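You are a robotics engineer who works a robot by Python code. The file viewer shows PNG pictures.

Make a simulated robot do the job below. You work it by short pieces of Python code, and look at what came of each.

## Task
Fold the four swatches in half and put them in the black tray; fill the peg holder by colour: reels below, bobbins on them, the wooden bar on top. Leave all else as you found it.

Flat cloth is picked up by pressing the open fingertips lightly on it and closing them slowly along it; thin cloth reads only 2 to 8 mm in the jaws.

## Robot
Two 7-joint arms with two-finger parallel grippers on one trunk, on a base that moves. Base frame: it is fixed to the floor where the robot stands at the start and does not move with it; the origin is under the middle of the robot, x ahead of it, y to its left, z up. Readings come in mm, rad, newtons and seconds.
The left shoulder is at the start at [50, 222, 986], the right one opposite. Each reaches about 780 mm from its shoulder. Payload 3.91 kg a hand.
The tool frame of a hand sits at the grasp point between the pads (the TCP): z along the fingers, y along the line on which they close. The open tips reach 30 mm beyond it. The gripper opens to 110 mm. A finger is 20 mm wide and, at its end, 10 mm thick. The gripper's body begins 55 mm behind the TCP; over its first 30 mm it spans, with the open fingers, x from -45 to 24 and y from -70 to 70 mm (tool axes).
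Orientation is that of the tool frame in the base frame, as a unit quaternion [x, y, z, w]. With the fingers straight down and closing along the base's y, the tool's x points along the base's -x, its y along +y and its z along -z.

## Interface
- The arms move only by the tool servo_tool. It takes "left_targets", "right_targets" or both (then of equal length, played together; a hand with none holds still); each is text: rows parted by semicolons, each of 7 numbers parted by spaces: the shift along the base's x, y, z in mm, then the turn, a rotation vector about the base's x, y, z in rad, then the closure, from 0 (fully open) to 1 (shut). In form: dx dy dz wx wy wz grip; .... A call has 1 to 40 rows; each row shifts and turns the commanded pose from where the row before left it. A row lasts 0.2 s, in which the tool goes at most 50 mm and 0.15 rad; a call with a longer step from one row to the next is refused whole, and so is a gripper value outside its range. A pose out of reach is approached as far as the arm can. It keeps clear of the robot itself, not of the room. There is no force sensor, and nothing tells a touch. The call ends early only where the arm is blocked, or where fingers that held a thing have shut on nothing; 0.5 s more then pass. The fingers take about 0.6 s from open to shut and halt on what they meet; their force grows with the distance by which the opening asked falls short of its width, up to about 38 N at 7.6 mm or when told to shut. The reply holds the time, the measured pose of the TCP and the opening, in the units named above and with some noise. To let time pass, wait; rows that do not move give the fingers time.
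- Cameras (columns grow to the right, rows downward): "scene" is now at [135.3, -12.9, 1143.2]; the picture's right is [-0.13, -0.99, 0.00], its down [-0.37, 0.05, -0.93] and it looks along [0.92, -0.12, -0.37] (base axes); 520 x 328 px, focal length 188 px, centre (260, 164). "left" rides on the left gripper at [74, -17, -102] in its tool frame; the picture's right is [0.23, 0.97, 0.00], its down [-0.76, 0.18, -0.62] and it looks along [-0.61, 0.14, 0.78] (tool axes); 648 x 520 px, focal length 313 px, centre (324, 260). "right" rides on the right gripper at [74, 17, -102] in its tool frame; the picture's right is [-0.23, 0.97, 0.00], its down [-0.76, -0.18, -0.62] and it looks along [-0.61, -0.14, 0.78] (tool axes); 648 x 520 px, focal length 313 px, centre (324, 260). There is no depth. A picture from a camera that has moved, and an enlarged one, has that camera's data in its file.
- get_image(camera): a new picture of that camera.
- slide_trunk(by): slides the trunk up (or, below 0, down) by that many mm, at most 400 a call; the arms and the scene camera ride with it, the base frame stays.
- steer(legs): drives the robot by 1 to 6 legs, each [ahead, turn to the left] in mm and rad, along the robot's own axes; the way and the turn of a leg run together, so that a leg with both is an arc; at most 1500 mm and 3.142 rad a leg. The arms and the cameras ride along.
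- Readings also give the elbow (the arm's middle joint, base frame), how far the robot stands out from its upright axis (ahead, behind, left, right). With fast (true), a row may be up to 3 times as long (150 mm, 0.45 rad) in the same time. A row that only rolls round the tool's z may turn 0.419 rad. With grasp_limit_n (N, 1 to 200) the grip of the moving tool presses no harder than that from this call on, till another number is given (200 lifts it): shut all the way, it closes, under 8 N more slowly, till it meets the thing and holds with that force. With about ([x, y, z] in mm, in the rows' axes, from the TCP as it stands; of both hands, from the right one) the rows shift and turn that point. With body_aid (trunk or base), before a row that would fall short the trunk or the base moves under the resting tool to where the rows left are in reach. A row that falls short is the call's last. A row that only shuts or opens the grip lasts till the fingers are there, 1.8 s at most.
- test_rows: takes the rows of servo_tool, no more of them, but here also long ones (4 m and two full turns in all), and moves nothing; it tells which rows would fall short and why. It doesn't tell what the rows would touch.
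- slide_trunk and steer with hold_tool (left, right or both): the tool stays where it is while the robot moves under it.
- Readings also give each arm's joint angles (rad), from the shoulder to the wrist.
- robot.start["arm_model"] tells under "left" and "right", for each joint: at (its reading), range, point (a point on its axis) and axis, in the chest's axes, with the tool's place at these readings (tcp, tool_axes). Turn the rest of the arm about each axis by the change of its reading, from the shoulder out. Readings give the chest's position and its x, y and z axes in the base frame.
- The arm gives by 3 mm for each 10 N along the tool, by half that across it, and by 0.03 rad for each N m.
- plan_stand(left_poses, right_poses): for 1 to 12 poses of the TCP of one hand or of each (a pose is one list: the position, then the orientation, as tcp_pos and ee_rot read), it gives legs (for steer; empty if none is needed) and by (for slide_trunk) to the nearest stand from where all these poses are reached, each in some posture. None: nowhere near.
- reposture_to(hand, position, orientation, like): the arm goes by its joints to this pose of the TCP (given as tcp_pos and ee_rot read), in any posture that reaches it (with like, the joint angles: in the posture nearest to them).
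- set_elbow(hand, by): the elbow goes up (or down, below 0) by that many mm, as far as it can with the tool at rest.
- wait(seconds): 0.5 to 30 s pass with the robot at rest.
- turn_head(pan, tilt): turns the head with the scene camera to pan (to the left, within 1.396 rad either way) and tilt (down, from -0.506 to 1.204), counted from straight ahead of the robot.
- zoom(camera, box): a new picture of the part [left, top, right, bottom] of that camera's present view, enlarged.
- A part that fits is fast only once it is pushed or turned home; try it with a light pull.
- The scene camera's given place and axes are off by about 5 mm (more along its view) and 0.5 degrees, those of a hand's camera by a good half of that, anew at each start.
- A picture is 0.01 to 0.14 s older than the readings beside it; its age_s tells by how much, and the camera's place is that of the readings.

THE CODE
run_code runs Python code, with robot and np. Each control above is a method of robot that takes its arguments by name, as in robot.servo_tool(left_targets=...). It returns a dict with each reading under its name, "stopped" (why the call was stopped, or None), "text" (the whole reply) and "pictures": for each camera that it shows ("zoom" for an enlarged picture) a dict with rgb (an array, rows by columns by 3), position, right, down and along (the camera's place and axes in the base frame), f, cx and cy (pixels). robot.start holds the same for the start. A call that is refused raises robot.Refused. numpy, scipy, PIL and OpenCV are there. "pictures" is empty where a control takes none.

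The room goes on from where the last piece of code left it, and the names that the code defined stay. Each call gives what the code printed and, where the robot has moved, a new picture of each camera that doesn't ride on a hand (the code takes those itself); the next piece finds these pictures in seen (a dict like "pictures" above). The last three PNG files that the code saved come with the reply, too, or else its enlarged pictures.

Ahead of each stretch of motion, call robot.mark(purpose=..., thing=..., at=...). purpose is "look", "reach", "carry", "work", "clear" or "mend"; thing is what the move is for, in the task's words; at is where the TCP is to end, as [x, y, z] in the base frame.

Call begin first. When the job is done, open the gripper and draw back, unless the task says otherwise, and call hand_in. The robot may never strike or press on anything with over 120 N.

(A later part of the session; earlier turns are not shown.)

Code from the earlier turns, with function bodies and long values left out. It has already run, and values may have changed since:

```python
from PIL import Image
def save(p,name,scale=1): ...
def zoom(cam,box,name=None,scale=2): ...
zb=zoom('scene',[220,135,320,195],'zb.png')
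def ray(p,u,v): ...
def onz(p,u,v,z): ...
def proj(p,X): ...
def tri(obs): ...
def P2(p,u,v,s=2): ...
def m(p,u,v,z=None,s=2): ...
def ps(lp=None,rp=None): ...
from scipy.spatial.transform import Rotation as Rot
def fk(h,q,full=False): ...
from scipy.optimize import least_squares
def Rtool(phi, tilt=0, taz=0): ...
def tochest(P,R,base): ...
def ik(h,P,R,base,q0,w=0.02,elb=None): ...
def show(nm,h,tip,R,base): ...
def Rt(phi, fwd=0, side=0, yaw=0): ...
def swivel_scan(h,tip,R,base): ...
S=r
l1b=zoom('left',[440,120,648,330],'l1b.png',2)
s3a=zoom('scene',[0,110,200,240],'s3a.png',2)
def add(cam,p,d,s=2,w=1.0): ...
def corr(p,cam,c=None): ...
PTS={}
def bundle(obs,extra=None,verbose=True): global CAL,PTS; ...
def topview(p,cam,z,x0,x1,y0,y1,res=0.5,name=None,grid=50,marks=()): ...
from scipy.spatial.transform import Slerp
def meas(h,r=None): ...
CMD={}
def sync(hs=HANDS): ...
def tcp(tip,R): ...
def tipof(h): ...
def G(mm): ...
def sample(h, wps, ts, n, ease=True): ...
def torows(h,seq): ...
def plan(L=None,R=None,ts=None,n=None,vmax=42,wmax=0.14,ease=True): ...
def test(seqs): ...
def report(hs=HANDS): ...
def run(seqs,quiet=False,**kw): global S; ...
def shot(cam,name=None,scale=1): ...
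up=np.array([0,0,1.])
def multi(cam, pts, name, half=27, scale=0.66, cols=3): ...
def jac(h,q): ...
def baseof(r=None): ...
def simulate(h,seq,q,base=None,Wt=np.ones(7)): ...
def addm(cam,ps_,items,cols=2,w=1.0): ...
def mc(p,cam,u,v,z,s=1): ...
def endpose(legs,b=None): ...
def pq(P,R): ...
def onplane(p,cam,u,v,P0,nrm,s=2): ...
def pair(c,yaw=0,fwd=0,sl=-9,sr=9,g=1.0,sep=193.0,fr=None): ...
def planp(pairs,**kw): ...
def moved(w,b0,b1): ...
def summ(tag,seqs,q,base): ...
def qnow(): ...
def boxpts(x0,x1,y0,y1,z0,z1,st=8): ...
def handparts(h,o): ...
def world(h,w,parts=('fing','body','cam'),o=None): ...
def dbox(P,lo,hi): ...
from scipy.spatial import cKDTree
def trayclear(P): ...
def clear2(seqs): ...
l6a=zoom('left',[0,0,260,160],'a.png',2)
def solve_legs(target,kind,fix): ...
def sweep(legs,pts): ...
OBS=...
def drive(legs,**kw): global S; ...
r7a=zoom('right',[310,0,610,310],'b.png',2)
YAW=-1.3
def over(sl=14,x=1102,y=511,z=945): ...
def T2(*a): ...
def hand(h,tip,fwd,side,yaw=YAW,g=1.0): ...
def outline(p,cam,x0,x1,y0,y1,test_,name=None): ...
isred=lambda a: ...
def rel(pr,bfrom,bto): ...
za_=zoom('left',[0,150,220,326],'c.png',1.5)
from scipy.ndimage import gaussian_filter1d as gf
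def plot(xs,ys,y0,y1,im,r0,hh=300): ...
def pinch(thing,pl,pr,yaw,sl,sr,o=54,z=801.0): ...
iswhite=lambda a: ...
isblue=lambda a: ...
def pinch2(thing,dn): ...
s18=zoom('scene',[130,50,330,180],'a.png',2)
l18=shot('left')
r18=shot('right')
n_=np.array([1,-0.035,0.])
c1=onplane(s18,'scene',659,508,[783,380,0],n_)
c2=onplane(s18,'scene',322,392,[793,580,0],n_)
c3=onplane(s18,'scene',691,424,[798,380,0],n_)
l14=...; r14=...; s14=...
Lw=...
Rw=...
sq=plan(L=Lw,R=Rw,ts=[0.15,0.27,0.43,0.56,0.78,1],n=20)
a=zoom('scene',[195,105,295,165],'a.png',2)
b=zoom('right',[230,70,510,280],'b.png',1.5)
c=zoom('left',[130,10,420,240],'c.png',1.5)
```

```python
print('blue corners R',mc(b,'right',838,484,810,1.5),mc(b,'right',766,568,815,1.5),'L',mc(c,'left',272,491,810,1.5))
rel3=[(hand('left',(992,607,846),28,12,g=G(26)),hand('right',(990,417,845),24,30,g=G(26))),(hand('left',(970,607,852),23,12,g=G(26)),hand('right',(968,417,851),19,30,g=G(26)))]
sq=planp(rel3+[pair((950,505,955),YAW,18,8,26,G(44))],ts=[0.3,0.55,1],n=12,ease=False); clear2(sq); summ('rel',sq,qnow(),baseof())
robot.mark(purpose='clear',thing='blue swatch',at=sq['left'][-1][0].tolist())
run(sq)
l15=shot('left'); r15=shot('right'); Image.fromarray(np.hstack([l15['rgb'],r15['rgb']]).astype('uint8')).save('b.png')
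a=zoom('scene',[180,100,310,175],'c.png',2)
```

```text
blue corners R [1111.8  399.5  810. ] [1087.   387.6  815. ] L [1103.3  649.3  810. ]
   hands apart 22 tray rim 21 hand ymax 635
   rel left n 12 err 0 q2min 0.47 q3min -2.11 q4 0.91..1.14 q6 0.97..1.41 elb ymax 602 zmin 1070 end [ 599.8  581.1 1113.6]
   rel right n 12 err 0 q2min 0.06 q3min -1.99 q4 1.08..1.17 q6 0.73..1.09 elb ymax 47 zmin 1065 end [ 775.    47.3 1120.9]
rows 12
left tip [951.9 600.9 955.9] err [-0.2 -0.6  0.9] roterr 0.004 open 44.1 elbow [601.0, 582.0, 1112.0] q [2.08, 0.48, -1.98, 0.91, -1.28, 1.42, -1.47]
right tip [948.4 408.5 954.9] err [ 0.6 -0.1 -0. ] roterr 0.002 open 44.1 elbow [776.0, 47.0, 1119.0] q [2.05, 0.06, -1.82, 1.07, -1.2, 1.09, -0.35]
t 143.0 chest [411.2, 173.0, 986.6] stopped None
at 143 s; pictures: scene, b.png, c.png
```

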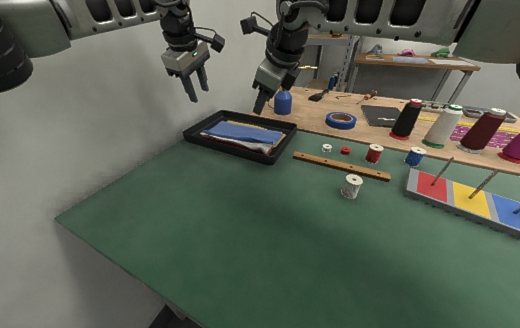

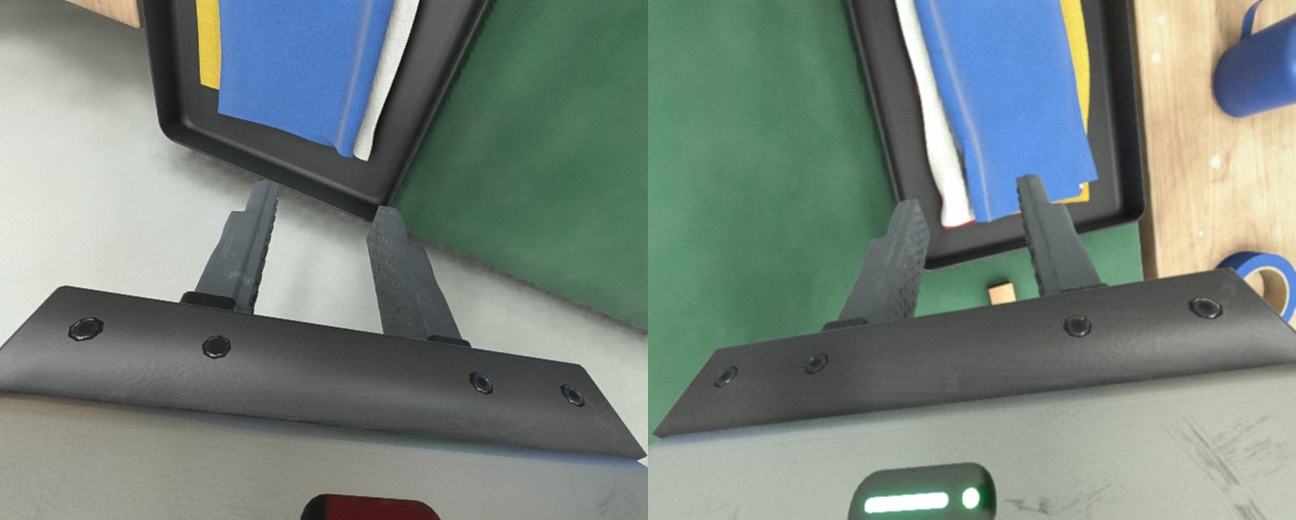

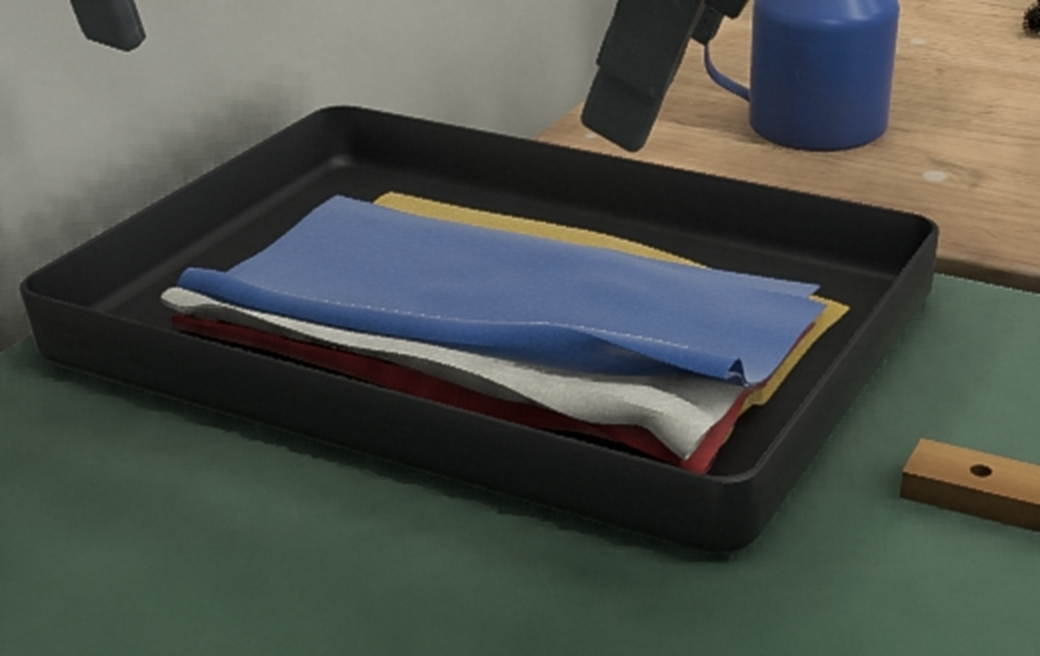

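```python
SD=bundle(OBS)
for n in PTS:
    if n[:3] in('tip','ree','bob','bar'): print(n,PTS[n],SD[n])
def circ(p,cam,uvs,z,s):
    P=np.array([mc(p,cam,u,v,z,s)[:2] for u,v in uvs]); A=np.column_stack([2*P,np.ones(len(P))]); x=np.linalg.lstsq(A,(P**2).sum(1),rcond=None)[0]
    return x[:2],2*np.sqrt(x[2]+x[0]**2+x[1]**2)
zr=PTS['reelW'][2]
print('reel flange',circ(za_,'left',[(90,470),(170,404),(290,445),(355,540),(315,600),(150,570)],zr,1.5),'chamfer',circ(za_,'left',[(186,500),(215,483),(259,520),(232,539)],zr,1.5),'bore',circ(za_,'left',[(198,498),(220,486),(258,520),(238,532)],zr-1,1.5))
print('bobbin',circ(l1b,'left',[(968,843),(1000,866),(1088,812),(1050,790),(1060,849),(995,805)],816.3,2), circ(l6a,'left',[(24,40),(45,22),(79,68),(60,91)],816.3,2), circ(l6a,'left',[(35,45),(50,29),(78,68),(65,84)],815.3,2))
print('bar',mc(r7a,'right',429,339,814,2),mc(r7a,'right',512,350,814,2),circ(l1b,'left',[(771,637),(808,627),(793,619),(785,645)],814,2),circ(r7a,'right',[(440,445),(466,443),(454,430),(452,459)],814,2))
print('peg dia',np.linalg.norm(mc(l6a,'left',822,160,820,2)-mc(l6a,'left',822,202,820,2)))
print('yellow bobbin',mc(zb,'scene',978,207,816,2),mc(s3a,'scene',922,108,816,2),'reelY',mc(zb,'scene',946,189,846.5,2),mc(s3a,'scene',900,106,846.5,2))
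def Rg(tilt,az): return Rtool(az,tilt,az)
tasks=[('left','reelR',(1061,110,826),30,-12),('left','pegR',(981,-12,930),30,-12),('left','reelB',(1093,7,826),30,-12),('left','pegB',(953,-140,930),30,-12),('left','pegB',(953,-140,846),30,-12),('left','reelW',(895,159,826),30,-12),('left','pegW',(938,-205,930),30,-12),('left','pegW',(938,-205,846),30,-12),('left','bobW',(1066,236,806),30,-5),
('right','reelY',(1015,-392,826),30,-12),('right','pegY',(967,-76,930),30,-12),('right','pegY',(967,-76,846),30,-12),('right','bobB',(1077,-246,806),30,-5),('right','bobY',(1078,-436,806),30,-12),('right','pegB',(953,-140,915),30,-12)]
for base in [(412,-45,-4,986),(412,-70,0,986)]:
    print(base)
    for h,n,tip,tl,az in tasks:
        q,e,el=ik(h,tcp(tip,Rg(tl,az)),Rg(tl,az),base,np.array([2.0,0.4,-2.0,1.0,-1.2,0.9,0]),w=0.1); print('  ',h,n,'e%.0f'%e,np.round(q,2).tolist(),el)
    for tip,yw in (((989,195,805),0),((960,-108,915),-12.4)):
        for sd in (0,-15):
            R=Rt(-90,0,sd,yw); q,e,el=ik('left',tcp(tip,R),R,base,np.array([2.0,0.4,-2.0,1.0,-1.2,0.9,-1]),w=0.1); print('   bar',sd,'e%.0f'%e,np.round(q,2).tolist())
```

```text
scene [-0.  -2.4 -8.3] [0.06, -0.36, 0.03] sd [0.5 0.7 0.7] [0.04, 0.03, 0.02]
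left [-1.3 -0.7  3.6] [-0.05, 0.16, -0.12] sd [0.4 0.7 0.8] [0.07, 0.07, 0.03]
right [1.7 1.5 3.6] [0.0, -0.04, -0.1] sd [0.7 0.8 1. ] [0.11, 0.09, 0.07]
rms px 0.39943260475529657 [('Rnl', 'right', [0.2, -1.8]), ('Wnl', 'left', [0.0, 1.2]), ('pRfr', 'scene', [-0.5, 1.1]), ('Yfr', 'scene', [-1.2, -0.2]), ('reelW', 'right', [0.2, 1.7]), ('Bfr', 'scene', [1.2, 0.2])]
reelW [895.7 159.  846.7] [0.4 0.4 1.2]
bobW [1066.4  236.3  816.1] [0.6 0.4 1.2]
bobR [1072.6  182.7  816. ] [0.7 0.4 1.3]
reelR [1061.9  109.9  847.8] [1.5 0.5 1.5]
reelB [1092.8    7.1  847.1] [0.8 0.4 1.3]
bar1 [988.5  96.3 814.3] [0.8 0.4 1.3]
bar3 [989.6 228.5 813.8] [0.5 0.4 1.2]
tipR [980.6 -11.8 902.1] [1.4 0.9 1.8]
reelY [1011.4 -391.   850.4] [12.   5.5  4.9]
bobB [1077.4 -246.2  817.1] [1.6 0.5 1.8]
tipY [967.2 -75.7 901.4] [1.6 0.6 2. ]
tipB [ 952.7 -140.1  901.7] [2.2 0.3 2.7]
tipW [ 938.6 -204.6  901.6] [2.1 0.6 2.8]
bar2 [989.1 162.3 813.9] [0.5 0.3 1.2]
bar4 [989.3 294.6 815.1] [0.8 0.5 1.9]
reel flange (array([895.8, 159.3]), np.float64(34.59194482337606)) chamfer (array([895.9, 159.2]), np.float64(9.499654101992911)) bore (array([895.9, 159.5]), np.float64(7.8324918654875235))
bobbin (array([1065.8,  235.5]), np.float64(27.975484047112896)) (array([1078.5, -246.3]), np.float64(9.838284070067012)) (array([1078.6, -246.4]), np.float64(7.706691909232877))
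bar [977.6 320.4 814. ] [1001.9  320.4  814. ] (array([989. , 162.2]), np.float64(7.817426167354808)) (array([989.7, 294.4]), np.float64(7.719043533829581))
peg dia 6.023222797436083
yellow bobbin [1080.4 -439.   816. ] [1072.  -436.4  816. ] reelY [1022.7 -395.2  846.5] [1020.8 -395.8  846.5]
(412, -45, -4, 986)
   left reelR e0 [2.03, 0.54, -2.24, 1.37, -1.4, 0.83, 0.64] [ 727.6  296.3 1091.9]
   left pegR e0 [2.3, 0.33, -2.17, 1.54, -1.28, 1.0, 0.94] [ 703.   238.7 1169.8]
   left reelB e0 [1.92, 0.21, -2.19, 1.04, -1.3, 0.88, 0.65] [ 760.4  200.6 1076.2]
   left pegB e0 [2.28, -0.03, -2.11, 1.32, -1.19, 1.05, 1.08] [ 707.   131.  1171.7]
   left pegB e0 [2.15, -0.04, -2.17, 1.41, -1.38, 0.92, 1.25] [ 729.3  126.6 1138.8]
   left reelW e0 [2.14, 1.09, -2.11, 2.16, -1.81, 1.08, 0.98] [ 629.   419.5 1058.7]
   left pegW e0 [2.24, -0.23, -2.07, 1.11, -1.15, 1.11, 1.09] [ 701.1   73.5 1156.3]
   left pegW e0 [2.12, -0.24, -2.15, 1.22, -1.29, 0.97, 1.25] [ 718.9   68.5 1126.4]
   left bobW e0 [2.01, 0.77, -2.28, 1.34, -1.42, 0.81, 0.51] [ 699.1  354.4 1069.5]
   right reelY e0 [2.08, 0.71, -2.3, 1.41, -1.5, 0.89, 0.82] [ 645.7 -466.5 1089.6]
   right pegY e0 [2.32, -0.01, -2.19, 1.33, -1.18, 1.12, 1.29] [ 673.4 -265.9 1179.4]
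   right pegY e0 [2.18, -0.02, -2.24, 1.43, -1.36, 1.0, 1.47] [ 697.6 -265.2 1146.8]
   right bobB e0 [1.92, 0.29, -2.25, 1.08, -1.37, 0.86, 0.8] [ 717.5 -359.  1073.1]
   right bobY e0 [1.86, 0.57, -2.22, 0.91, -1.29, 0.87, 0.45] [ 687.4 -434.4 1048.9]
   right pegB e0 [2.36, 0.18, -2.23, 1.56, -1.28, 1.05, 1.33] [ 660.9 -323.9 1186.2]
   bar 0 e0 [1.96, 0.59, -2.18, 1.15, -1.11, 1.37, -1.1]
   bar -15 e0 [1.89, 0.72, -2.06, 1.11, -0.98, 1.34, -1.24]
   bar 0 e0 [1.95, -0.22, -1.93, 0.49, -1.01, 1.7, -1.04]
   bar -15 e0 [1.95, -0.01, -1.85, 0.72, -0.89, 1.53, -1.01]
(412, -70, 0, 986)
   left reelR e0 [1.99, 0.49, -2.21, 1.29, -1.34, 0.82, 0.53] [ 713.5  277.8 1085.7]
   left pegR e0 [2.28, 0.31, -2.14, 1.5, -1.26, 0.99, 0.86] [ 687.9  227.5 1165.6]
   left reelB e0 [1.89, 0.16, -2.15, 0.96, -1.27, 0.89, 0.55] [ 747.   184.5 1067.8]
   left pegB e0 [2.27, -0.04, -2.09, 1.32, -1.19, 1.03, 1.02] [ 694.9  124.2 1170.2]
   left pegB e0 [2.14, -0.05, -2.15, 1.41, -1.38, 0.9, 1.2] [ 717.1  121.  1137.4]
   left reelW e0 [2.14, 1.05, -2.13, 2.09, -1.77, 1.02, 0.89] [ 606.   401.2 1065. ]
   left pegW e0 [2.25, -0.23, -2.05, 1.14, -1.15, 1.09, 1.05] [ 690.8   67.8 1157.8]
   left pegW e0 [2.13, -0.25, -2.13, 1.24, -1.3, 0.95, 1.21] [ 709.1   63.5 1127.6]
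   left bobW e0 [1.95, 0.69, -2.23, 1.22, -1.34, 0.81, 0.38] [ 688.6  330.1 1063.5]
   right reelY e0 [2.11, 0.79, -2.3, 1.52, -1.6, 0.93, 0.93] [ 657.  -493.4 1088.4]
   right pegY e0 [2.33, -0.0, -2.21, 1.35, -1.18, 1.13, 1.35] [ 685.7 -275.1 1182.6]
   right pegY e0 [2.2, -0.01, -2.26, 1.44, -1.35, 1.02, 1.53] [ 710.5 -272.8 1150. ]
   right bobB e0 [1.96, 0.34, -2.28, 1.18, -1.42, 0.86, 0.91] [ 731.  -378.3 1081.9]
   right bobY e0 [1.94, 0.66, -2.29, 1.08, -1.37, 0.85, 0.6] [ 693.9 -463.9 1061.8]
   right pegB e0 [2.38, 0.19, -2.26, 1.59, -1.28, 1.06, 1.4] [ 674.9 -333.8 1190.8]
   bar 0 e0 [1.91, 0.52, -2.15, 1.02, -1.1, 1.4, -1.19]
   bar -15 e0 [1.83, 0.62, -2.02, 0.97, -0.97, 1.39, -1.33]
   bar 0 e0 [1.94, -0.27, -1.92, 0.42, -1.02, 1.72, -1.12]
   bar -15 e0 [1.93, -0.06, -1.84, 0.65, -0.9, 1.57, -1.08]
at 143 s; pictures: none, as the robot has not moved
```

```python
def solve3(target,a,b):
    mk=lambda x:[[-a,0],[-b,x[0]],[x[1],x[2]]]
    s=least_squares(lambda x:(endpose(mk(x))[0]-target)*[1,1,5],[-1.0,350,0.6],x_scale=[1,300,1]); return [[round(float(u),1),round(float(v),3)] for u,v in mk(s.x)]
for a,b in ((150,130),(200,100),(220,130)):
    lg=solve3(np.array([412,-50,-4]),a,b); print(lg,endpose(lg[:2])[0],sweep(lg,[CMD['left'][0],CMD['right'][0],S['left_elbow'],S['right_elbow']]))
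```

```text
[[-150.0, 0.0], [-130.0, -1.836], [377.3, 1.492]] [176.8 200.1 -89.5] (array([412. , -50.1,  -4. ]), [([447.0, -424.0], [1056.0, 595.0]), ([253.0, -394.0], [984.0, 394.0]), ([457.0, -90.0], [736.0, 580.0]), ([-40.0, -367.0], [769.0, 45.0])])
[[-200.0, 0.0], [-100.0, -1.519], [366.4, 1.176]] [138.5 161.3 -71.4] (array([412.1, -49.9,  -4. ]), [([590.0, -348.0], [1056.0, 595.0]), ([388.0, -356.0], [984.0, 393.0]), ([408.0, -7.0], [729.0, 579.0]), ([32.0, -358.0], [766.0, 44.0])])
[[-220.0, 0.0], [-130.0, -1.362], [403.1, 1.019]] [ 89.  161.2 -62.4] (array([412.1, -50. ,  -4. ]), [([615.0, -271.0], [1056.0, 595.0]), ([416.0, -310.0], [984.0, 393.0]), ([389.0, 60.0], [728.0, 579.0]), ([41.0, -348.0], [765.0, 44.0])])
at 143 s; pictures: none, as the robot has not moved
```

```python
mk_=lambda x:[[-270,0],[-50,x[0]],[x[1],0],[80,x[2]]]
s=least_squares(lambda x:(endpose(mk_(x))[0]-np.array([413,-50,-4]))*[1,1,5],[-0.8,280,0.4],x_scale=[1,300,1]); lg=[[round(float(u),1),round(float(v),3)] for u,v in mk_(s.x)]
print(lg,endpose(lg[:2])[0],sweep(lg,[CMD['left'][0],CMD['right'][0],S['left_elbow'],S['right_elbow']]))
robot.mark(purpose='reach',thing='red reel',at=[1052,112,850])
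drive(lg); report()
s20=shot('scene','a.png',2); l20=shot('left'); r20=shot('right'); Image.fromarray(np.hstack([l20['rgb'],r20['rgb']]).astype('uint8')).save('b.png')
```

```text
[[-270.0, 0.0], [-50.0, -0.79], [269.3, 0.0], [80.0, 0.447]] [102.9 105.9 -29.6] (array([413. , -49.9,  -4. ]), [([683.0, -106.0], [1058.0, 594.0]), ([633.0, -245.0], [985.0, 392.0]), ([341.0, 126.0], [761.0, 578.0]), ([270.0, -375.0], [763.0, 43.0])])
base [410.5 -49.4  -4.2 986.6] stopped None stands out [670.0, 290.0, 410.0, 290.0]
left pred-meas [ 0.8 -0.7 -0.5]
right pred-meas [-0.4  0.1 -0.1]
left tip [1063.9  170.8  955.5] err [0. 0. 0.] roterr 0.000 open 44.1 elbow [727.0, 272.0, 1112.0] q [2.08, 0.48, -1.98, 0.91, -1.29, 1.42, -1.47]
right tip [995.5 -10.  955. ] err [0. 0. 0.] roterr 0.000 open 44.1 elbow [711.0, -292.0, 1118.0] q [2.05, 0.06, -1.82, 1.07, -1.2, 1.09, -0.35]
t 150.0 chest [410.5, -49.4, 986.6] stopped None
at 150 s; pictures: scene, a.png, b.png
```

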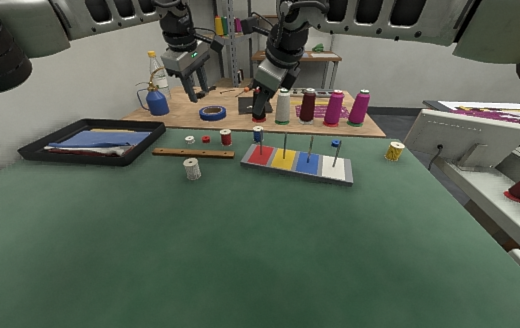

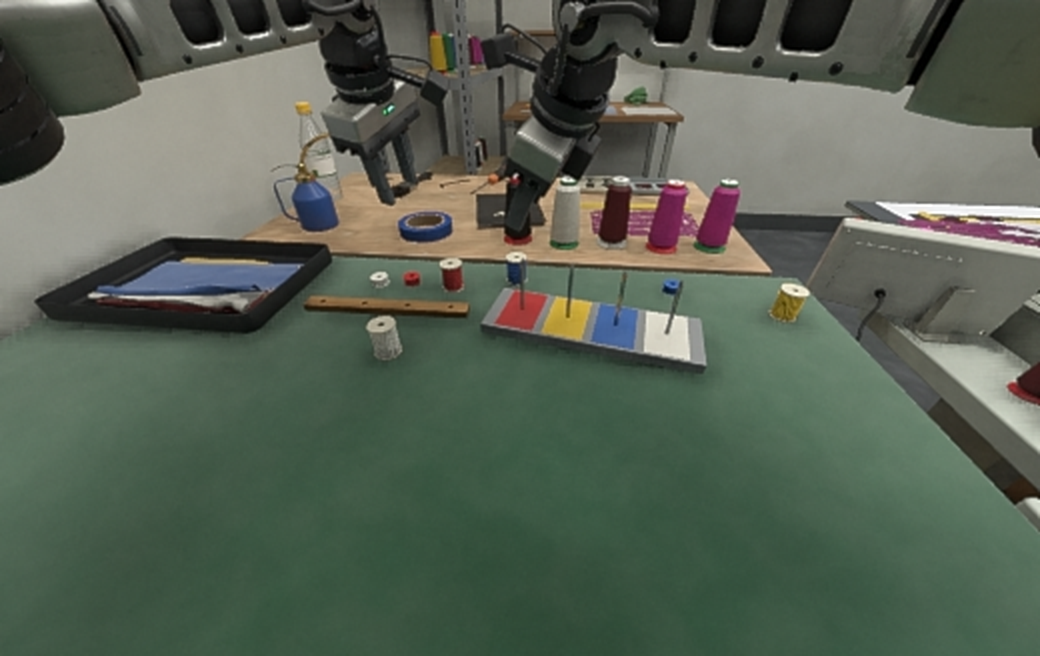

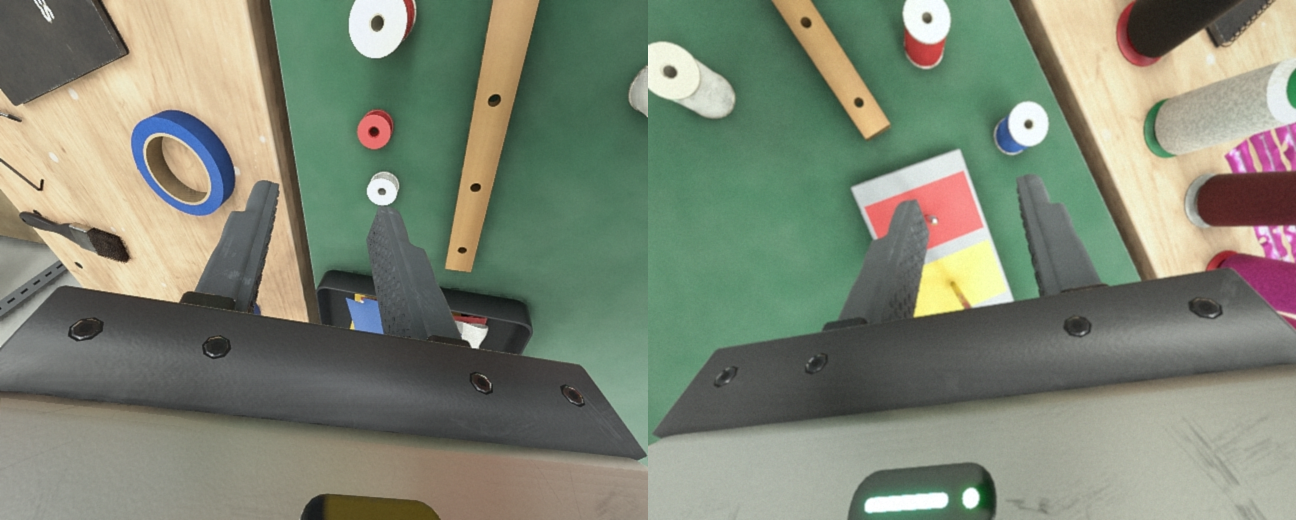

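```python
l20a=zoom('left',[300,0,560,280],'a.png',2); r20a=zoom('right',[140,0,420,320],'b.png',2); s20a=zoom('scene',[235,115,415,195],'c.png',2)
```

```text
at 150 s; pictures: a.png, b.png, c.png
```

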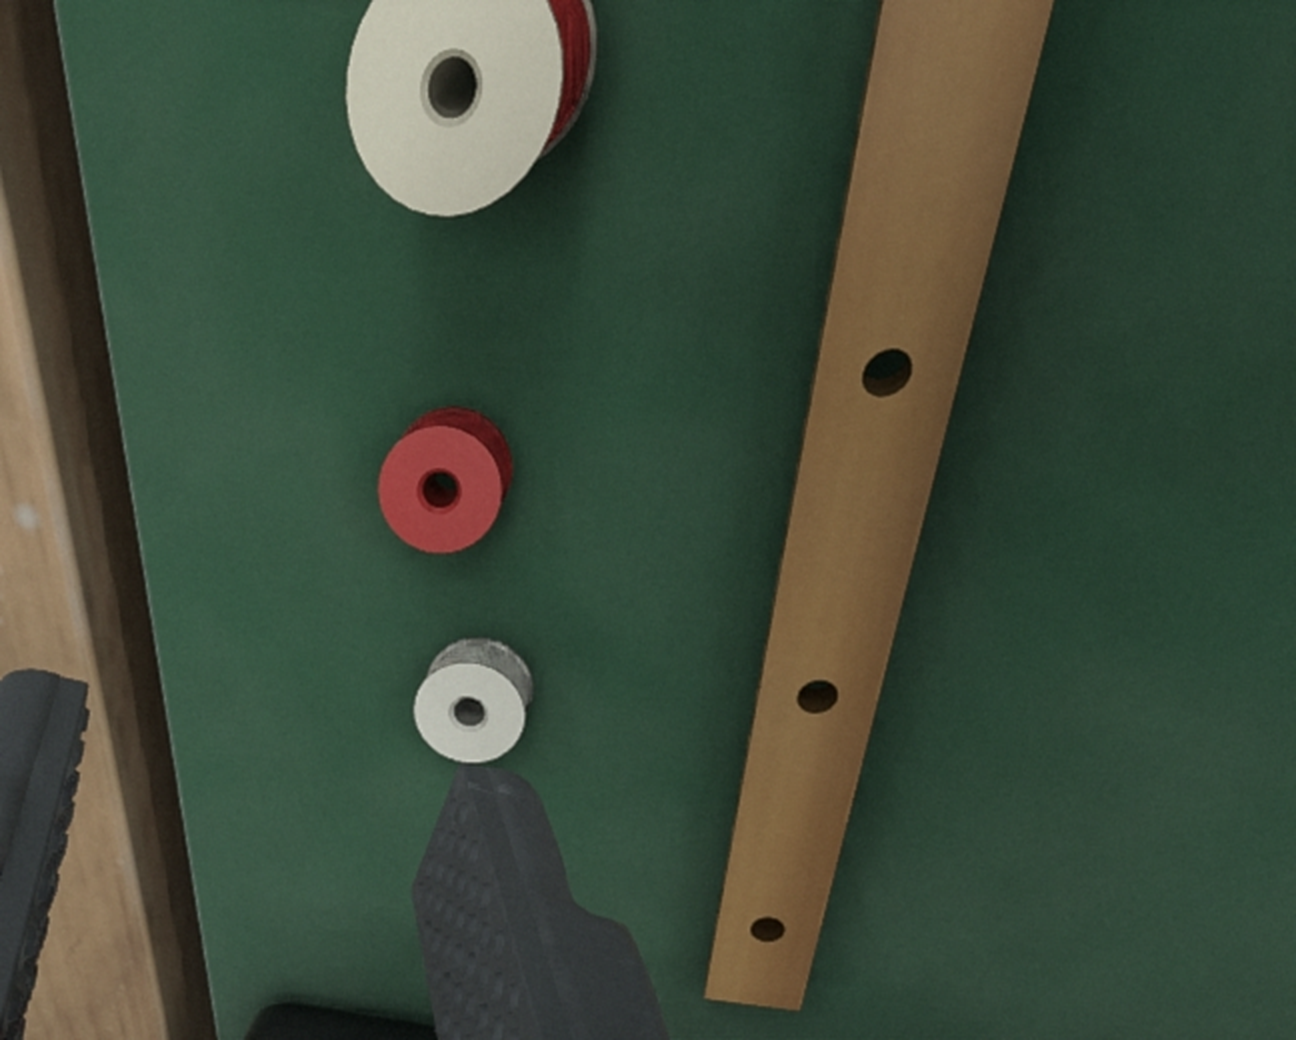

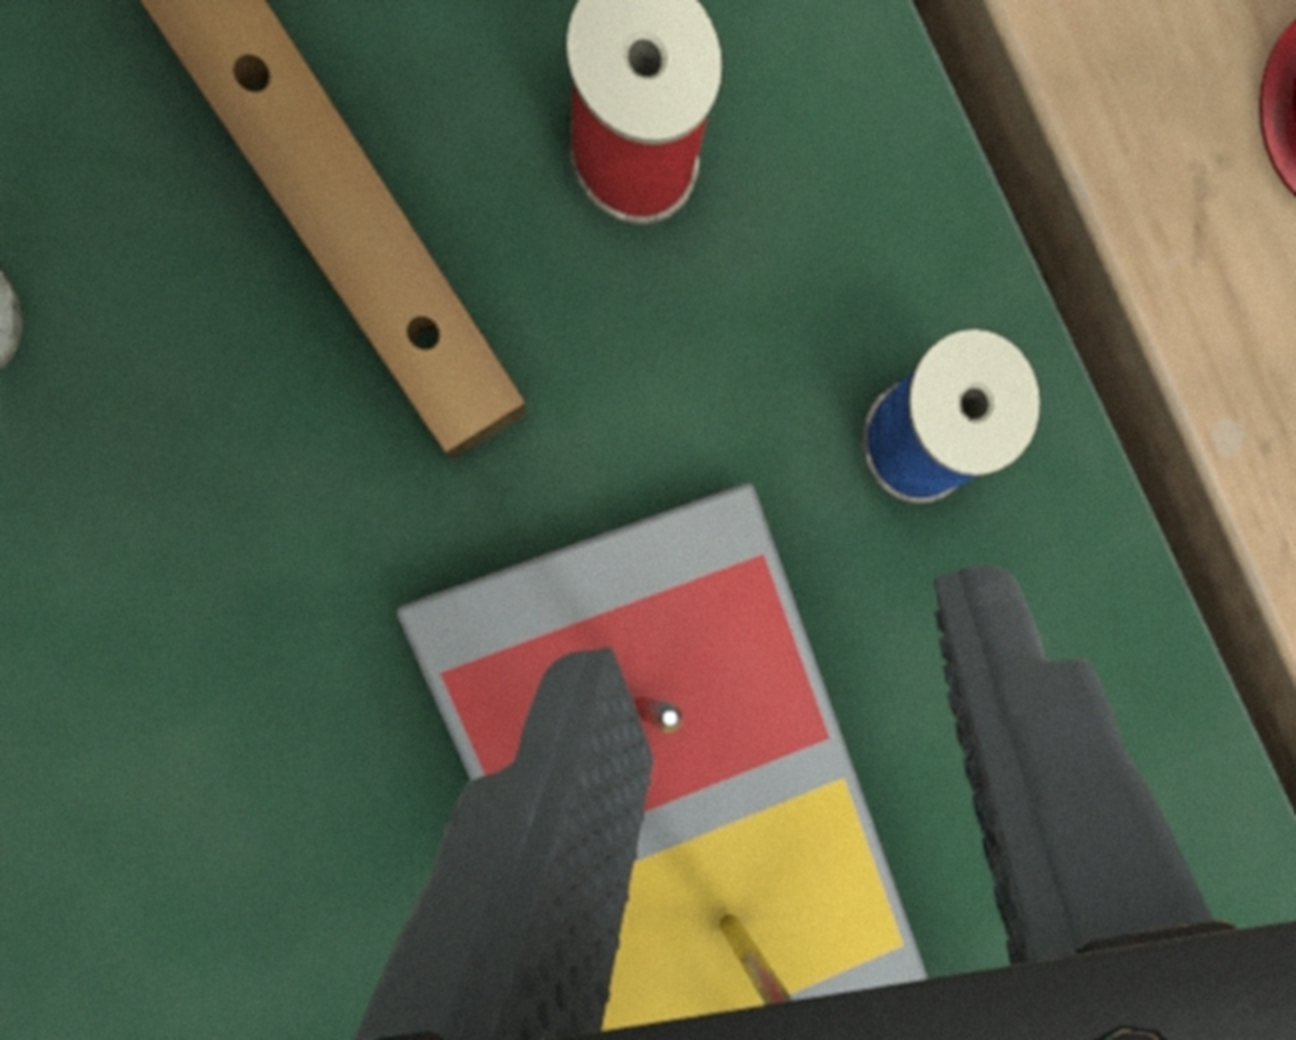

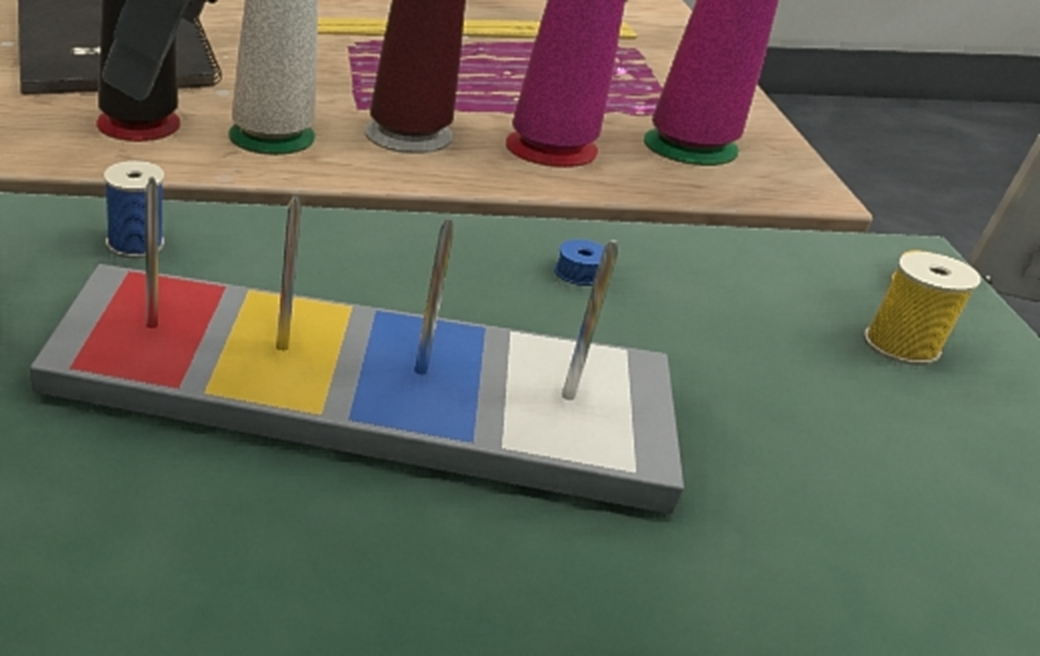

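```python
add('left',l20a,{'reelR':(451,87),'bobR':(439,491),'bobW':(468,713),'bar2':(887,372),'bar3':(818,696),'bar4':(767,929)})
add('right',r20a,{'reelR':(647,58),'reelB':(976,403),'bar2':(251,73),'bar1':(423,333),'tipR':(669,717),'pRnl':(441,673),'pRfl':(765,554),'pRfr':(829,738),'pYfl':(845,778),'pYfr':(904,945)})
add('right',r20,{'reelW':(670-648,71)},1,0.7)
add('scene',s20a,{'reelB':(134,174),'bobB':(584,251),'reelY':(939,270),'pRfl':(129,272),'pRfr':(226,285),'pRnr':(180,388),'pRnl':(71,369),'pYfl':(247,289),'pYfr':(352,305),'pYnr':(322,414),'pYnl':(205,393),'pBfl':(374,310),'pBfr':(486,326),'pBnr':(473,441),'pBnl':(349,419),'pWfl':(510,331),'pWfr':(628,349),'pWnr':(637,471),'pWnl':(502,447)})
def extra(X,c):
    e=[]
    def same(names,sg):
        z=np.array([X[n][2] for n in names if n in X]); e.extend((z-z.mean())/sg)
    same(['reelW','reelR','reelB','reelY'],0.1); same(['bobW','bobR','bobB','bobY'],0.1); same(['bar1','bar2','bar3','bar4'],0.1)
    same(['tip'+k for k in 'RYBW'],0.1); same(['p'+k+s for k in 'RYBW' for s in ('nl','nr','fl','fr')],0.1)
    for k in 'RYBW':
        C=[X['p'+k+s] for s in ('nl','nr','fl','fr')]
        e.extend((X['tip'+k][:2]-np.mean(C,0)[:2])/0.2); e.extend((C[0]+C[3]-C[1]-C[2])[:2]/0.1)
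    for T in ([X['tip'+k] for k in 'RYBW'],[X['bar%d'%i] for i in (1,2,3,4)]):
        e.extend((T[0]+T[2]-2*T[1])[:2]/0.1); e.extend((T[1]+T[3]-2*T[2])[:2]/0.1)
    return e
SD=bundle(OBS,extra)
for n in PTS:
    if n[:3] in('tip','ree','bob','bar') or n in('pRnl','pWfr','Rnl','Wnr'): print(n,PTS[n],SD[n])
d=PTS['tipR']-PTS['tipW']; print(np.linalg.norm(d)/3,np.degrees(np.arctan2(-d[0],d[1])),np.linalg.norm(PTS['bar1']-PTS['bar4'])/3)
print('patch',np.linalg.norm(PTS['pRnl']-PTS['pRnr']),np.linalg.norm(PTS['pRnl']-PTS['pRfl']))
print('foot of blue reel',circ(r20a,'right',[(864,440),(878,480),(915,501),(955,492),(880,392)],801,2),circ(r20a,'right',[(864,440),(878,480),(915,501),(955,492),(880,392)],803,2))
```

```text
scene [ 0.4 -1.8 -7.7] [0.04, -0.39, 0.04] sd [0.4 0.5 0.5] [0.03, 0.03, 0.02]
left [-1.2 -1.3  4.2] [-0.08, 0.15, -0.13] sd [0.3 0.5 0.5] [0.06, 0.04, 0.02]
right [1.7 2.1 4.3] [0.09, -0.06, -0.14] sd [0.4 0.5 0.7] [0.1, 0.06, 0.06]
rms px 0.4249893160658596 [('Rnl', 'right', [0.3, -1.8]), ('reelW', 'left', [0.6, 1.7]), ('pRfr', 'scene', [-0.8, 1.0]), ('Wnl', 'left', [0.1, 1.2]), ('Bfr', 'scene', [1.2, 0.3]), ('reelW', 'right', [0.2, 1.6])]
Wnr [580.4 155.2 802.1] [0.3 0.3 0.8]
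Rnl [582.3 109.2 802. ] [0.3 0.3 0.8]
reelW [895.6 158.8 846.1] [0.3 0.3 0.8]
bobW [1066.4  236.1  815.3] [0.4 0.3 0.8]
bobR [1072.7  182.5  815.3] [0.4 0.3 0.8]
reelR [1062.9  109.6  846.1] [0.3 0.2 0.8]
reelB [1093.     7.1  846.1] [0.5 0.3 0.8]
bar1 [988.5  96.2 813.4] [0.3 0.2 0.8]
bar3 [989.3 228.1 813.3] [0.2 0.2 0.8]
tipR [981.5 -11.4 900.6] [0.3 0.2 0.8]
reelY [1019.9 -394.4  846.1] [1.2 0.8 0.8]
bobB [1078.8 -246.5  815.3] [0.7 0.3 0.8]
tipY [967.3 -75.8 900.6] [0.3 0.1 0.8]
tipB [ 953.  -140.3  900.6] [0.3 0.1 0.8]
tipW [ 938.8 -204.7  900.6] [0.3 0.2 0.8]
pRnl [942.6  24.5 819.9] [0.3 0.2 0.8]
pWfr [ 977.9 -241.4  819.9] [0.4 0.3 0.8]
bar2 [988.9 162.2 813.3] [0.2 0.2 0.8]
bar4 [989.6 294.1 813.3] [0.3 0.3 0.8]
66.00875682239236 -12.467495914203738 65.97364411549121
patch 53.71133796321002 91.60424990056431
foot of blue reel (array([1094.8,    7.5]), np.float64(36.08634396251157)) (array([1094. ,    7.5]), np.float64(35.84676402052983))
at 150 s; pictures: none, as the robot has not moved
```

```python
ZTAB=800.3; ZHOLD=819.9; ZTIP=900.6; ROW=-12.47
PEG={k:PTS['tip'+k][:2].copy() for k in 'RYBW'}
ITEM={'reel'+k:np.array([*PTS['reel'+k][:2],ZTAB]) for k in 'RYBW'}
ITEM.update({'bob'+k:np.array([*PTS['bob'+k][:2],ZTAB]) for k in 'RBW'}); ITEM['bobY']=np.array([1077,-438,ZTAB])
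DIM={'ree':(17.8,45.8),'bob':(14,15.0)}
def cyl(c,r,hh,st=3):
    a=np.linspace(0,2*np.pi,max(8,int(2*np.pi*r/st)),endpoint=False); z=np.linspace(0,hh,max(2,int(hh/st)+1))
    P=[[c[0]+r*np.cos(t),c[1]+r*np.sin(t),c[2]+zz] for t in a for zz in z]+[[c[0]+r*f*np.cos(t),c[1]+r*f*np.sin(t),c[2]+hh] for t in a for f in (0.33,0.66)]
    return np.array(P)
BAR=[(PTS['bar1']+PTS['bar4'])[:2]/2,-0.3]
def obstacles(skip=()):
    O={n:cyl(c,*DIM[n[:3]]) for n,c in ITEM.items() if n not in skip}
    for k in 'RYBW':
        if 'peg'+k not in skip: O['peg'+k]=cyl([*PEG[k],ZHOLD],3,ZTIP-ZHOLD)
    Rz=lambda a:Rot.from_euler('z',a,degrees=True).as_matrix()
    O['holder']=boxpts(-50,50,-143,143,ZTAB,ZHOLD,4)@Rz(ROW).T+[*(PEG['R']+PEG['W'])/2,0]
    if 'bar' not in skip: O['bar']=boxpts(-12,12,-125,125,ZTAB,ZTAB+13,4)@Rz(BAR[1]).T+[*BAR[0],0]
    O['cones']=boxpts(1175,1260,-400,60,800,960,10); O['tray']=boxpts(916,1150,356,690,800,845,8)
    return O
def clear1(h,seq,skip=(),held=None,other=True):
    O=obstacles(skip); oh='right' if h=='left' else 'left'
    if other is True: O['other hand']=world(oh,CMD[oh])
    T={n:cKDTree(P) for n,P in O.items()}; best={}; zmin=1e9
    for i,w in enumerate(seq):
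        A=world(h,w); zmin=min(zmin,A[:,2].min())
        if held is not None: A=np.vstack([A,held@w[1].T+w[0]])
        for n,t in T.items():
            best[n]=min(best.get(n,1e9),t.query(A,distance_upper_bound=60)[0].min())
        if isinstance(other,list): best['other hand']=min(best.get('other hand',1e9),cKDTree(world(oh,other[i])).query(A)[0].min())
    print('   ',h,'lowest %.1f'%zmin,{n:round(float(v),1) for n,v in sorted(best.items(),key=lambda x:x[1]) if v<35})
    return best
def dense(h,seq):
    out=[];a=CMD[h]
    for b in seq:
        out.append(((a[0]+b[0])/2,Slerp([0,1],Rot.from_matrix([a[1],b[1]]))(0.5).as_matrix(),(a[2]+b[2])/2)); out.append(b); a=b
    return out
def gpose(kind,base,az=ROW,tilt=30,g=1.0,dz=0):
    # hand pose that holds a part whose bottom centre is at base
    R=Rg(tilt,az); hh,tz={'ree':(30,16),'bob':(10.5,25)}[kind[:3]]
    return (np.array(base,float)+[0,0,hh+dz]-tz*R[:,2],R,g)
def upw(w,dz,g=None): return (w[0]+dz*up,w[1],w[2] if g is None else g)
gR=gpose('reel',ITEM['reelR'],g=G(54)); gY=gpose('reel',ITEM['reelY'],g=G(54))
midR=hand('right',(1000,-215,960),24,10,yaw=-50,g=G(50))
sq=plan(L=[(upw(gR,110)[0]+[0,15,0],Slerp([0,1],Rot.from_matrix([CMD['left'][1],gR[1]]))(0.6).as_matrix(),G(50)),upw(gR,50),gR],
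        R=[(np.array([990,-215,985.]),Slerp([0,1],Rot.from_matrix([CMD['right'][1],gY[1]]))(0.5).as_matrix(),G(50)),upw(gY,110),upw(gY,85)],ts=[0.42,0.78,1],n=20)
print(test(sq)); summ('r',sq,qnow(),baseof())
clear1('left',dense('left',sq['left']),other=dense('right',sq['right'])); clear1('right',dense('right',sq['right']),other=dense('left',sq['left']))
print(world('left',gpose('bob',ITEM['bobR']))[:,2].min(), gpose('bob',ITEM['bobR'])[0]+30*gR[1][:,2])
```

```text
every row is in reach
   r left n 22 err 0 q2min 0.48 q3min -2.19 q4 0.92..1.32 q6 0.84..1.41 elb ymax 291 zmin 1078 end [ 732.2  291.3 1079. ]
   r right n 22 err 0 q2min 0.09 q3min -2.21 q4 1.11..1.40 q6 1.05..1.10 elb ymax -301 zmin 1110 end [ 644.3 -458.1 1110.5]
    left lowest 813.2 {'reelR': 9.2, 'bobR': 22.5, 'other hand': 25.5}
    right lowest 898.2 {'other hand': 25.5}
801.4698729810777 [1075.2  182.   806.5]
at 150 s; pictures: scene
```

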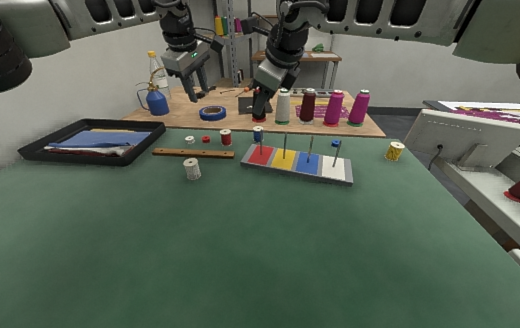

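```python
robot.mark(purpose='reach',thing='red reel',at=gR[0].tolist())
run(sq)
l21=shot('left'); r21=shot('right'); Image.fromarray(np.hstack([l21['rgb'],r21['rgb']]).astype('uint8')).save('a.png')
l21a=zoom('left',[210,110,450,300],'b.png',1.5); r21a=zoom('right',[140,20,440,260],'c.png',1.5)
```

```text
rows 22
left tip [1069.8  108.1  818.1] err [ 0.   0.2 -0.2] roterr 0.005 open 53.0 elbow [732.0, 293.0, 1077.0] q [1.96, 0.56, -2.18, 1.32, -1.44, 0.84, 0.61]
right tip [1027.3 -395.7  902.8] err [ 0.5  0.3 -0.5] roterr 0.006 open 53.0 elbow [646.0, -463.0, 1102.0] q [2.11, 0.68, -2.14, 1.26, -1.44, 1.09, 0.7]
t 154.9 chest [410.8, -49.5, 987.0] stopped None
at 155 s; pictures: scene, a.png, b.png, c.png
```

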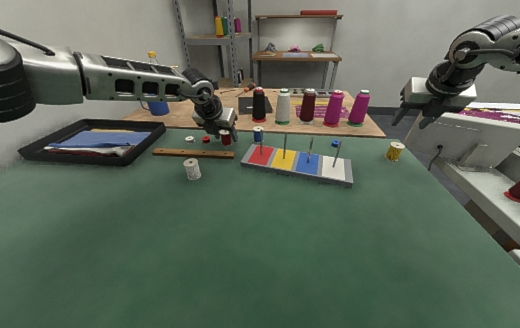

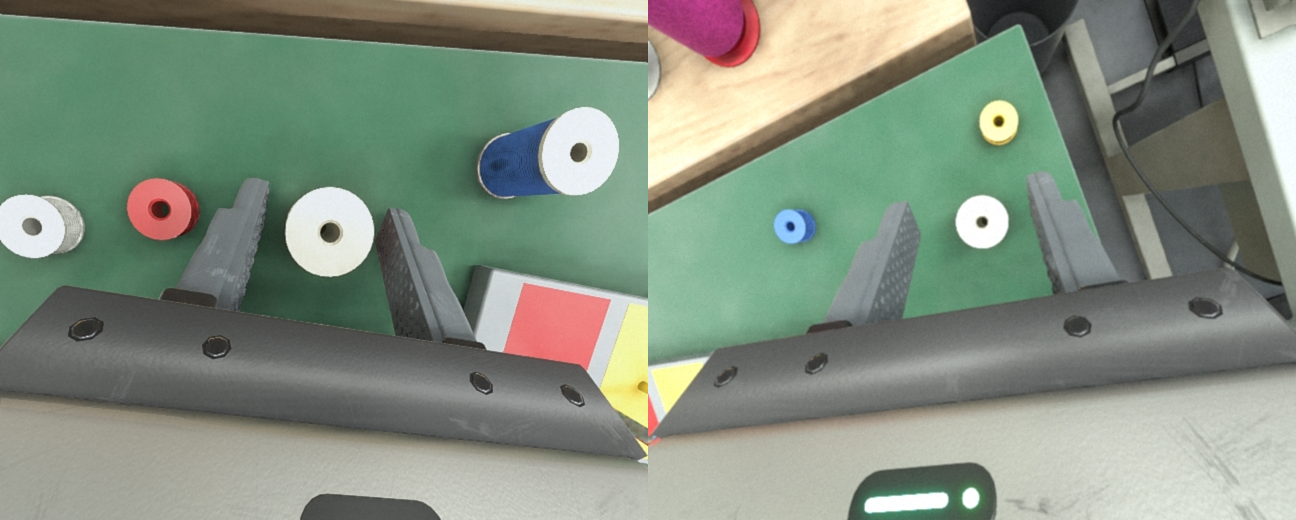

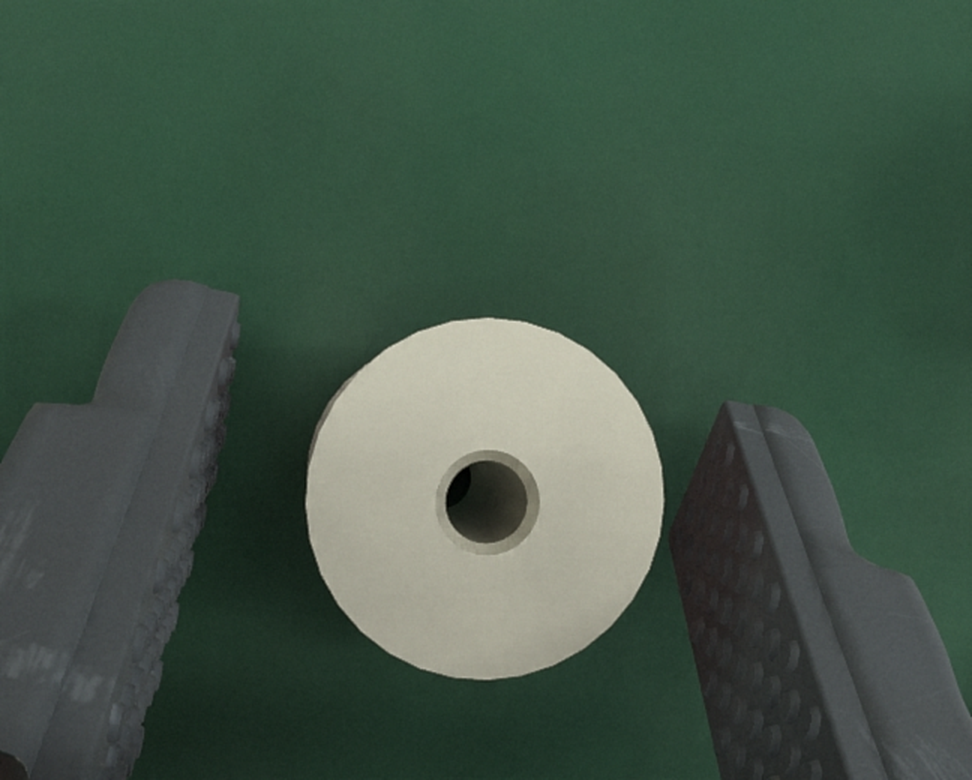

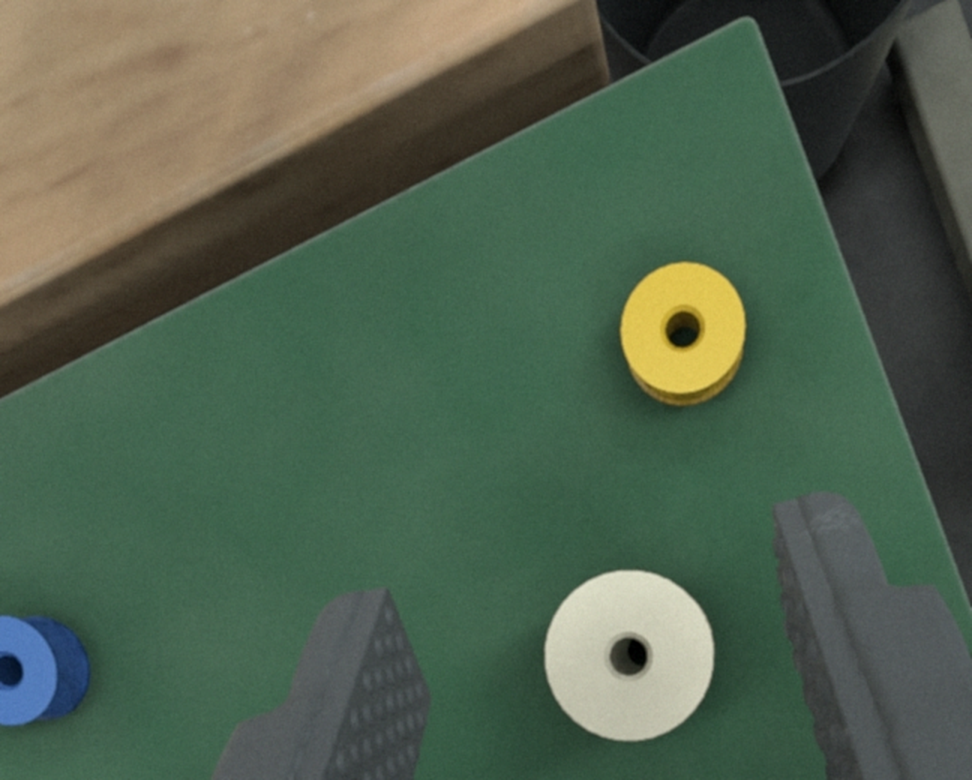

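```python
from scipy.ndimage import map_coordinates
def projN(q,X):
    D=X-q['position']; a=D@q['along']; return q['cx']+q['f']*(D@q['right'])/a, q['cy']+q['f']*(D@q['down'])/a
def fitcirc(p,cam,c,z,r,win=2.5,iters=3,sign=0):
    q=corr(p,cam); img=gf(gf(np.asarray(p['rgb'],float),0.8,axis=0),0.8,axis=1); c=np.array(c[:2],float)
    for it in range(iters):
        a=np.linspace(0,2*np.pi,90,endpoint=False); rr=np.arange(max(0.1,r-win),r+win,0.04)
        X=np.stack([c[0]+np.outer(np.cos(a),rr),c[1]+np.outer(np.sin(a),rr),np.full((90,len(rr)),z)],-1)
        u,v=projN(q,X); ok=((u>1)&(v>1)&(u<img.shape[1]-2)&(v<img.shape[0]-2)).all(1)
        I=np.stack([map_coordinates(img[...,k],[v-0.5,u-0.5],order=1,mode='nearest') for k in range(3)],-1)
        D=gf(I,3,axis=1,order=1); g=np.linalg.norm(D,axis=-1) if sign==0 else sign*D.sum(-1)
        g[:,:3]=0; g[:,-3:]=0; k=g.argmax(1); P=X[np.arange(90),k,:2][ok]
        s=least_squares(lambda x:np.linalg.norm(P-x[:2],axis=1)-x[2],[*c,r],loss='cauchy',f_scale=0.1); c=s.x[:2]; r=s.x[2]; win=max(min(win,0.6),win*0.55)
    res=np.abs(np.linalg.norm(P-c,axis=1)-r)
    return c,r,float((res<0.2).sum()/90)
def around(cam,X,half,name=None,scale=1):
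    p=corr(shot(cam),cam); u,v=proj(p,X); W,H=(520,328) if cam=='scene' else (648,520); hw=half*W/H
    l=min(max(0,u-hw),W-2*hw); t=min(max(0,v-half),H-2*half); return zoom(cam,[l,t,l+2*hw,t+2*half],name,scale)
def f2(x): return np.round(np.asarray(x,float),2).tolist()
for i in range(3):
    p=zoom('left',[210,110,450,300]); c,r_,q_=fitcirc(p,'left',ITEM['reelR'],846.1,17.6); print(f2(c),f2(r_),q_,f2(p['position']),np.round(p['along'],4).tolist())
c,r_,q_=fitcirc(r21a,'right',ITEM['reelY'],846.1,17.6,win=4); print('reelY',f2(c),f2(r_),q_); ITEM['reelY'][:2]=c
c,r_,q_=fitcirc(r21a,'right',mc(r21a,'right',684,328,815.3,1.5),815.3,14); print('bobY',f2(c),f2(r_),q_); ITEM['bobY'][:2]=c
for n,z,r in (('reelB',846.1,17.6),('bobR',815.3,14),('bobW',815.3,14)):
    c,r_,q_=fitcirc(around('left',[*ITEM[n][:2],z],70),'left',ITEM[n],z,r); print(n,f2(c),f2(r_),q_,f2(ITEM[n][:2]))
robot.mark(purpose='reach',thing='red reel',at=gR[0].tolist())
run({'left':[upw(gR,0,1.0)]},grasp_limit_n=20)
p=zoom('left',[210,110,450,300],'b.png',1.5); c,r_,q_=fitcirc(p,'left',ITEM['reelR'],846.1,17.6); print(f2(c),f2(r_),q_)
```

```text
[1062.52, 110.51] 17.07 0.9666666666666667 [1070.9, 126.5, 969.6] [-0.1586, -0.1129, -0.9809]
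[1062.52, 110.51] 17.07 0.9666666666666667 [1070.9, 126.5, 969.6] [-0.1586, -0.1129, -0.9809]
[1062.52, 110.51] 17.07 0.9666666666666667 [1070.9, 126.5, 969.6] [-0.1586, -0.1129, -0.9809]
reelY [1018.21, -392.89] 17.12 1.0
bobY [1079.09, -429.79] 13.6 0.9777777777777777
reelB [1092.61, 7.4] 17.1 1.0 [1093.02, 7.12]
bobR [1072.59, 183.2] 13.52 0.9777777777777777 [1072.73, 182.53]
bobW [1066.18, 236.81] 13.5 0.8 [1066.44, 236.14]
rows 1
left tip [1069.8  108.1  817.8] err [ 0.   0.2 -0.5] roterr 0.005 open 33.1 elbow [732.0, 293.0, 1077.0] q [1.96, 0.56, -2.18, 1.32, -1.44, 0.84, 0.61]
t 156.0 chest [410.8, -49.5, 987.0] stopped None
[1062.57, 110.47] 17.05 0.9666666666666667
at 156 s; pictures: scene, b.png
```

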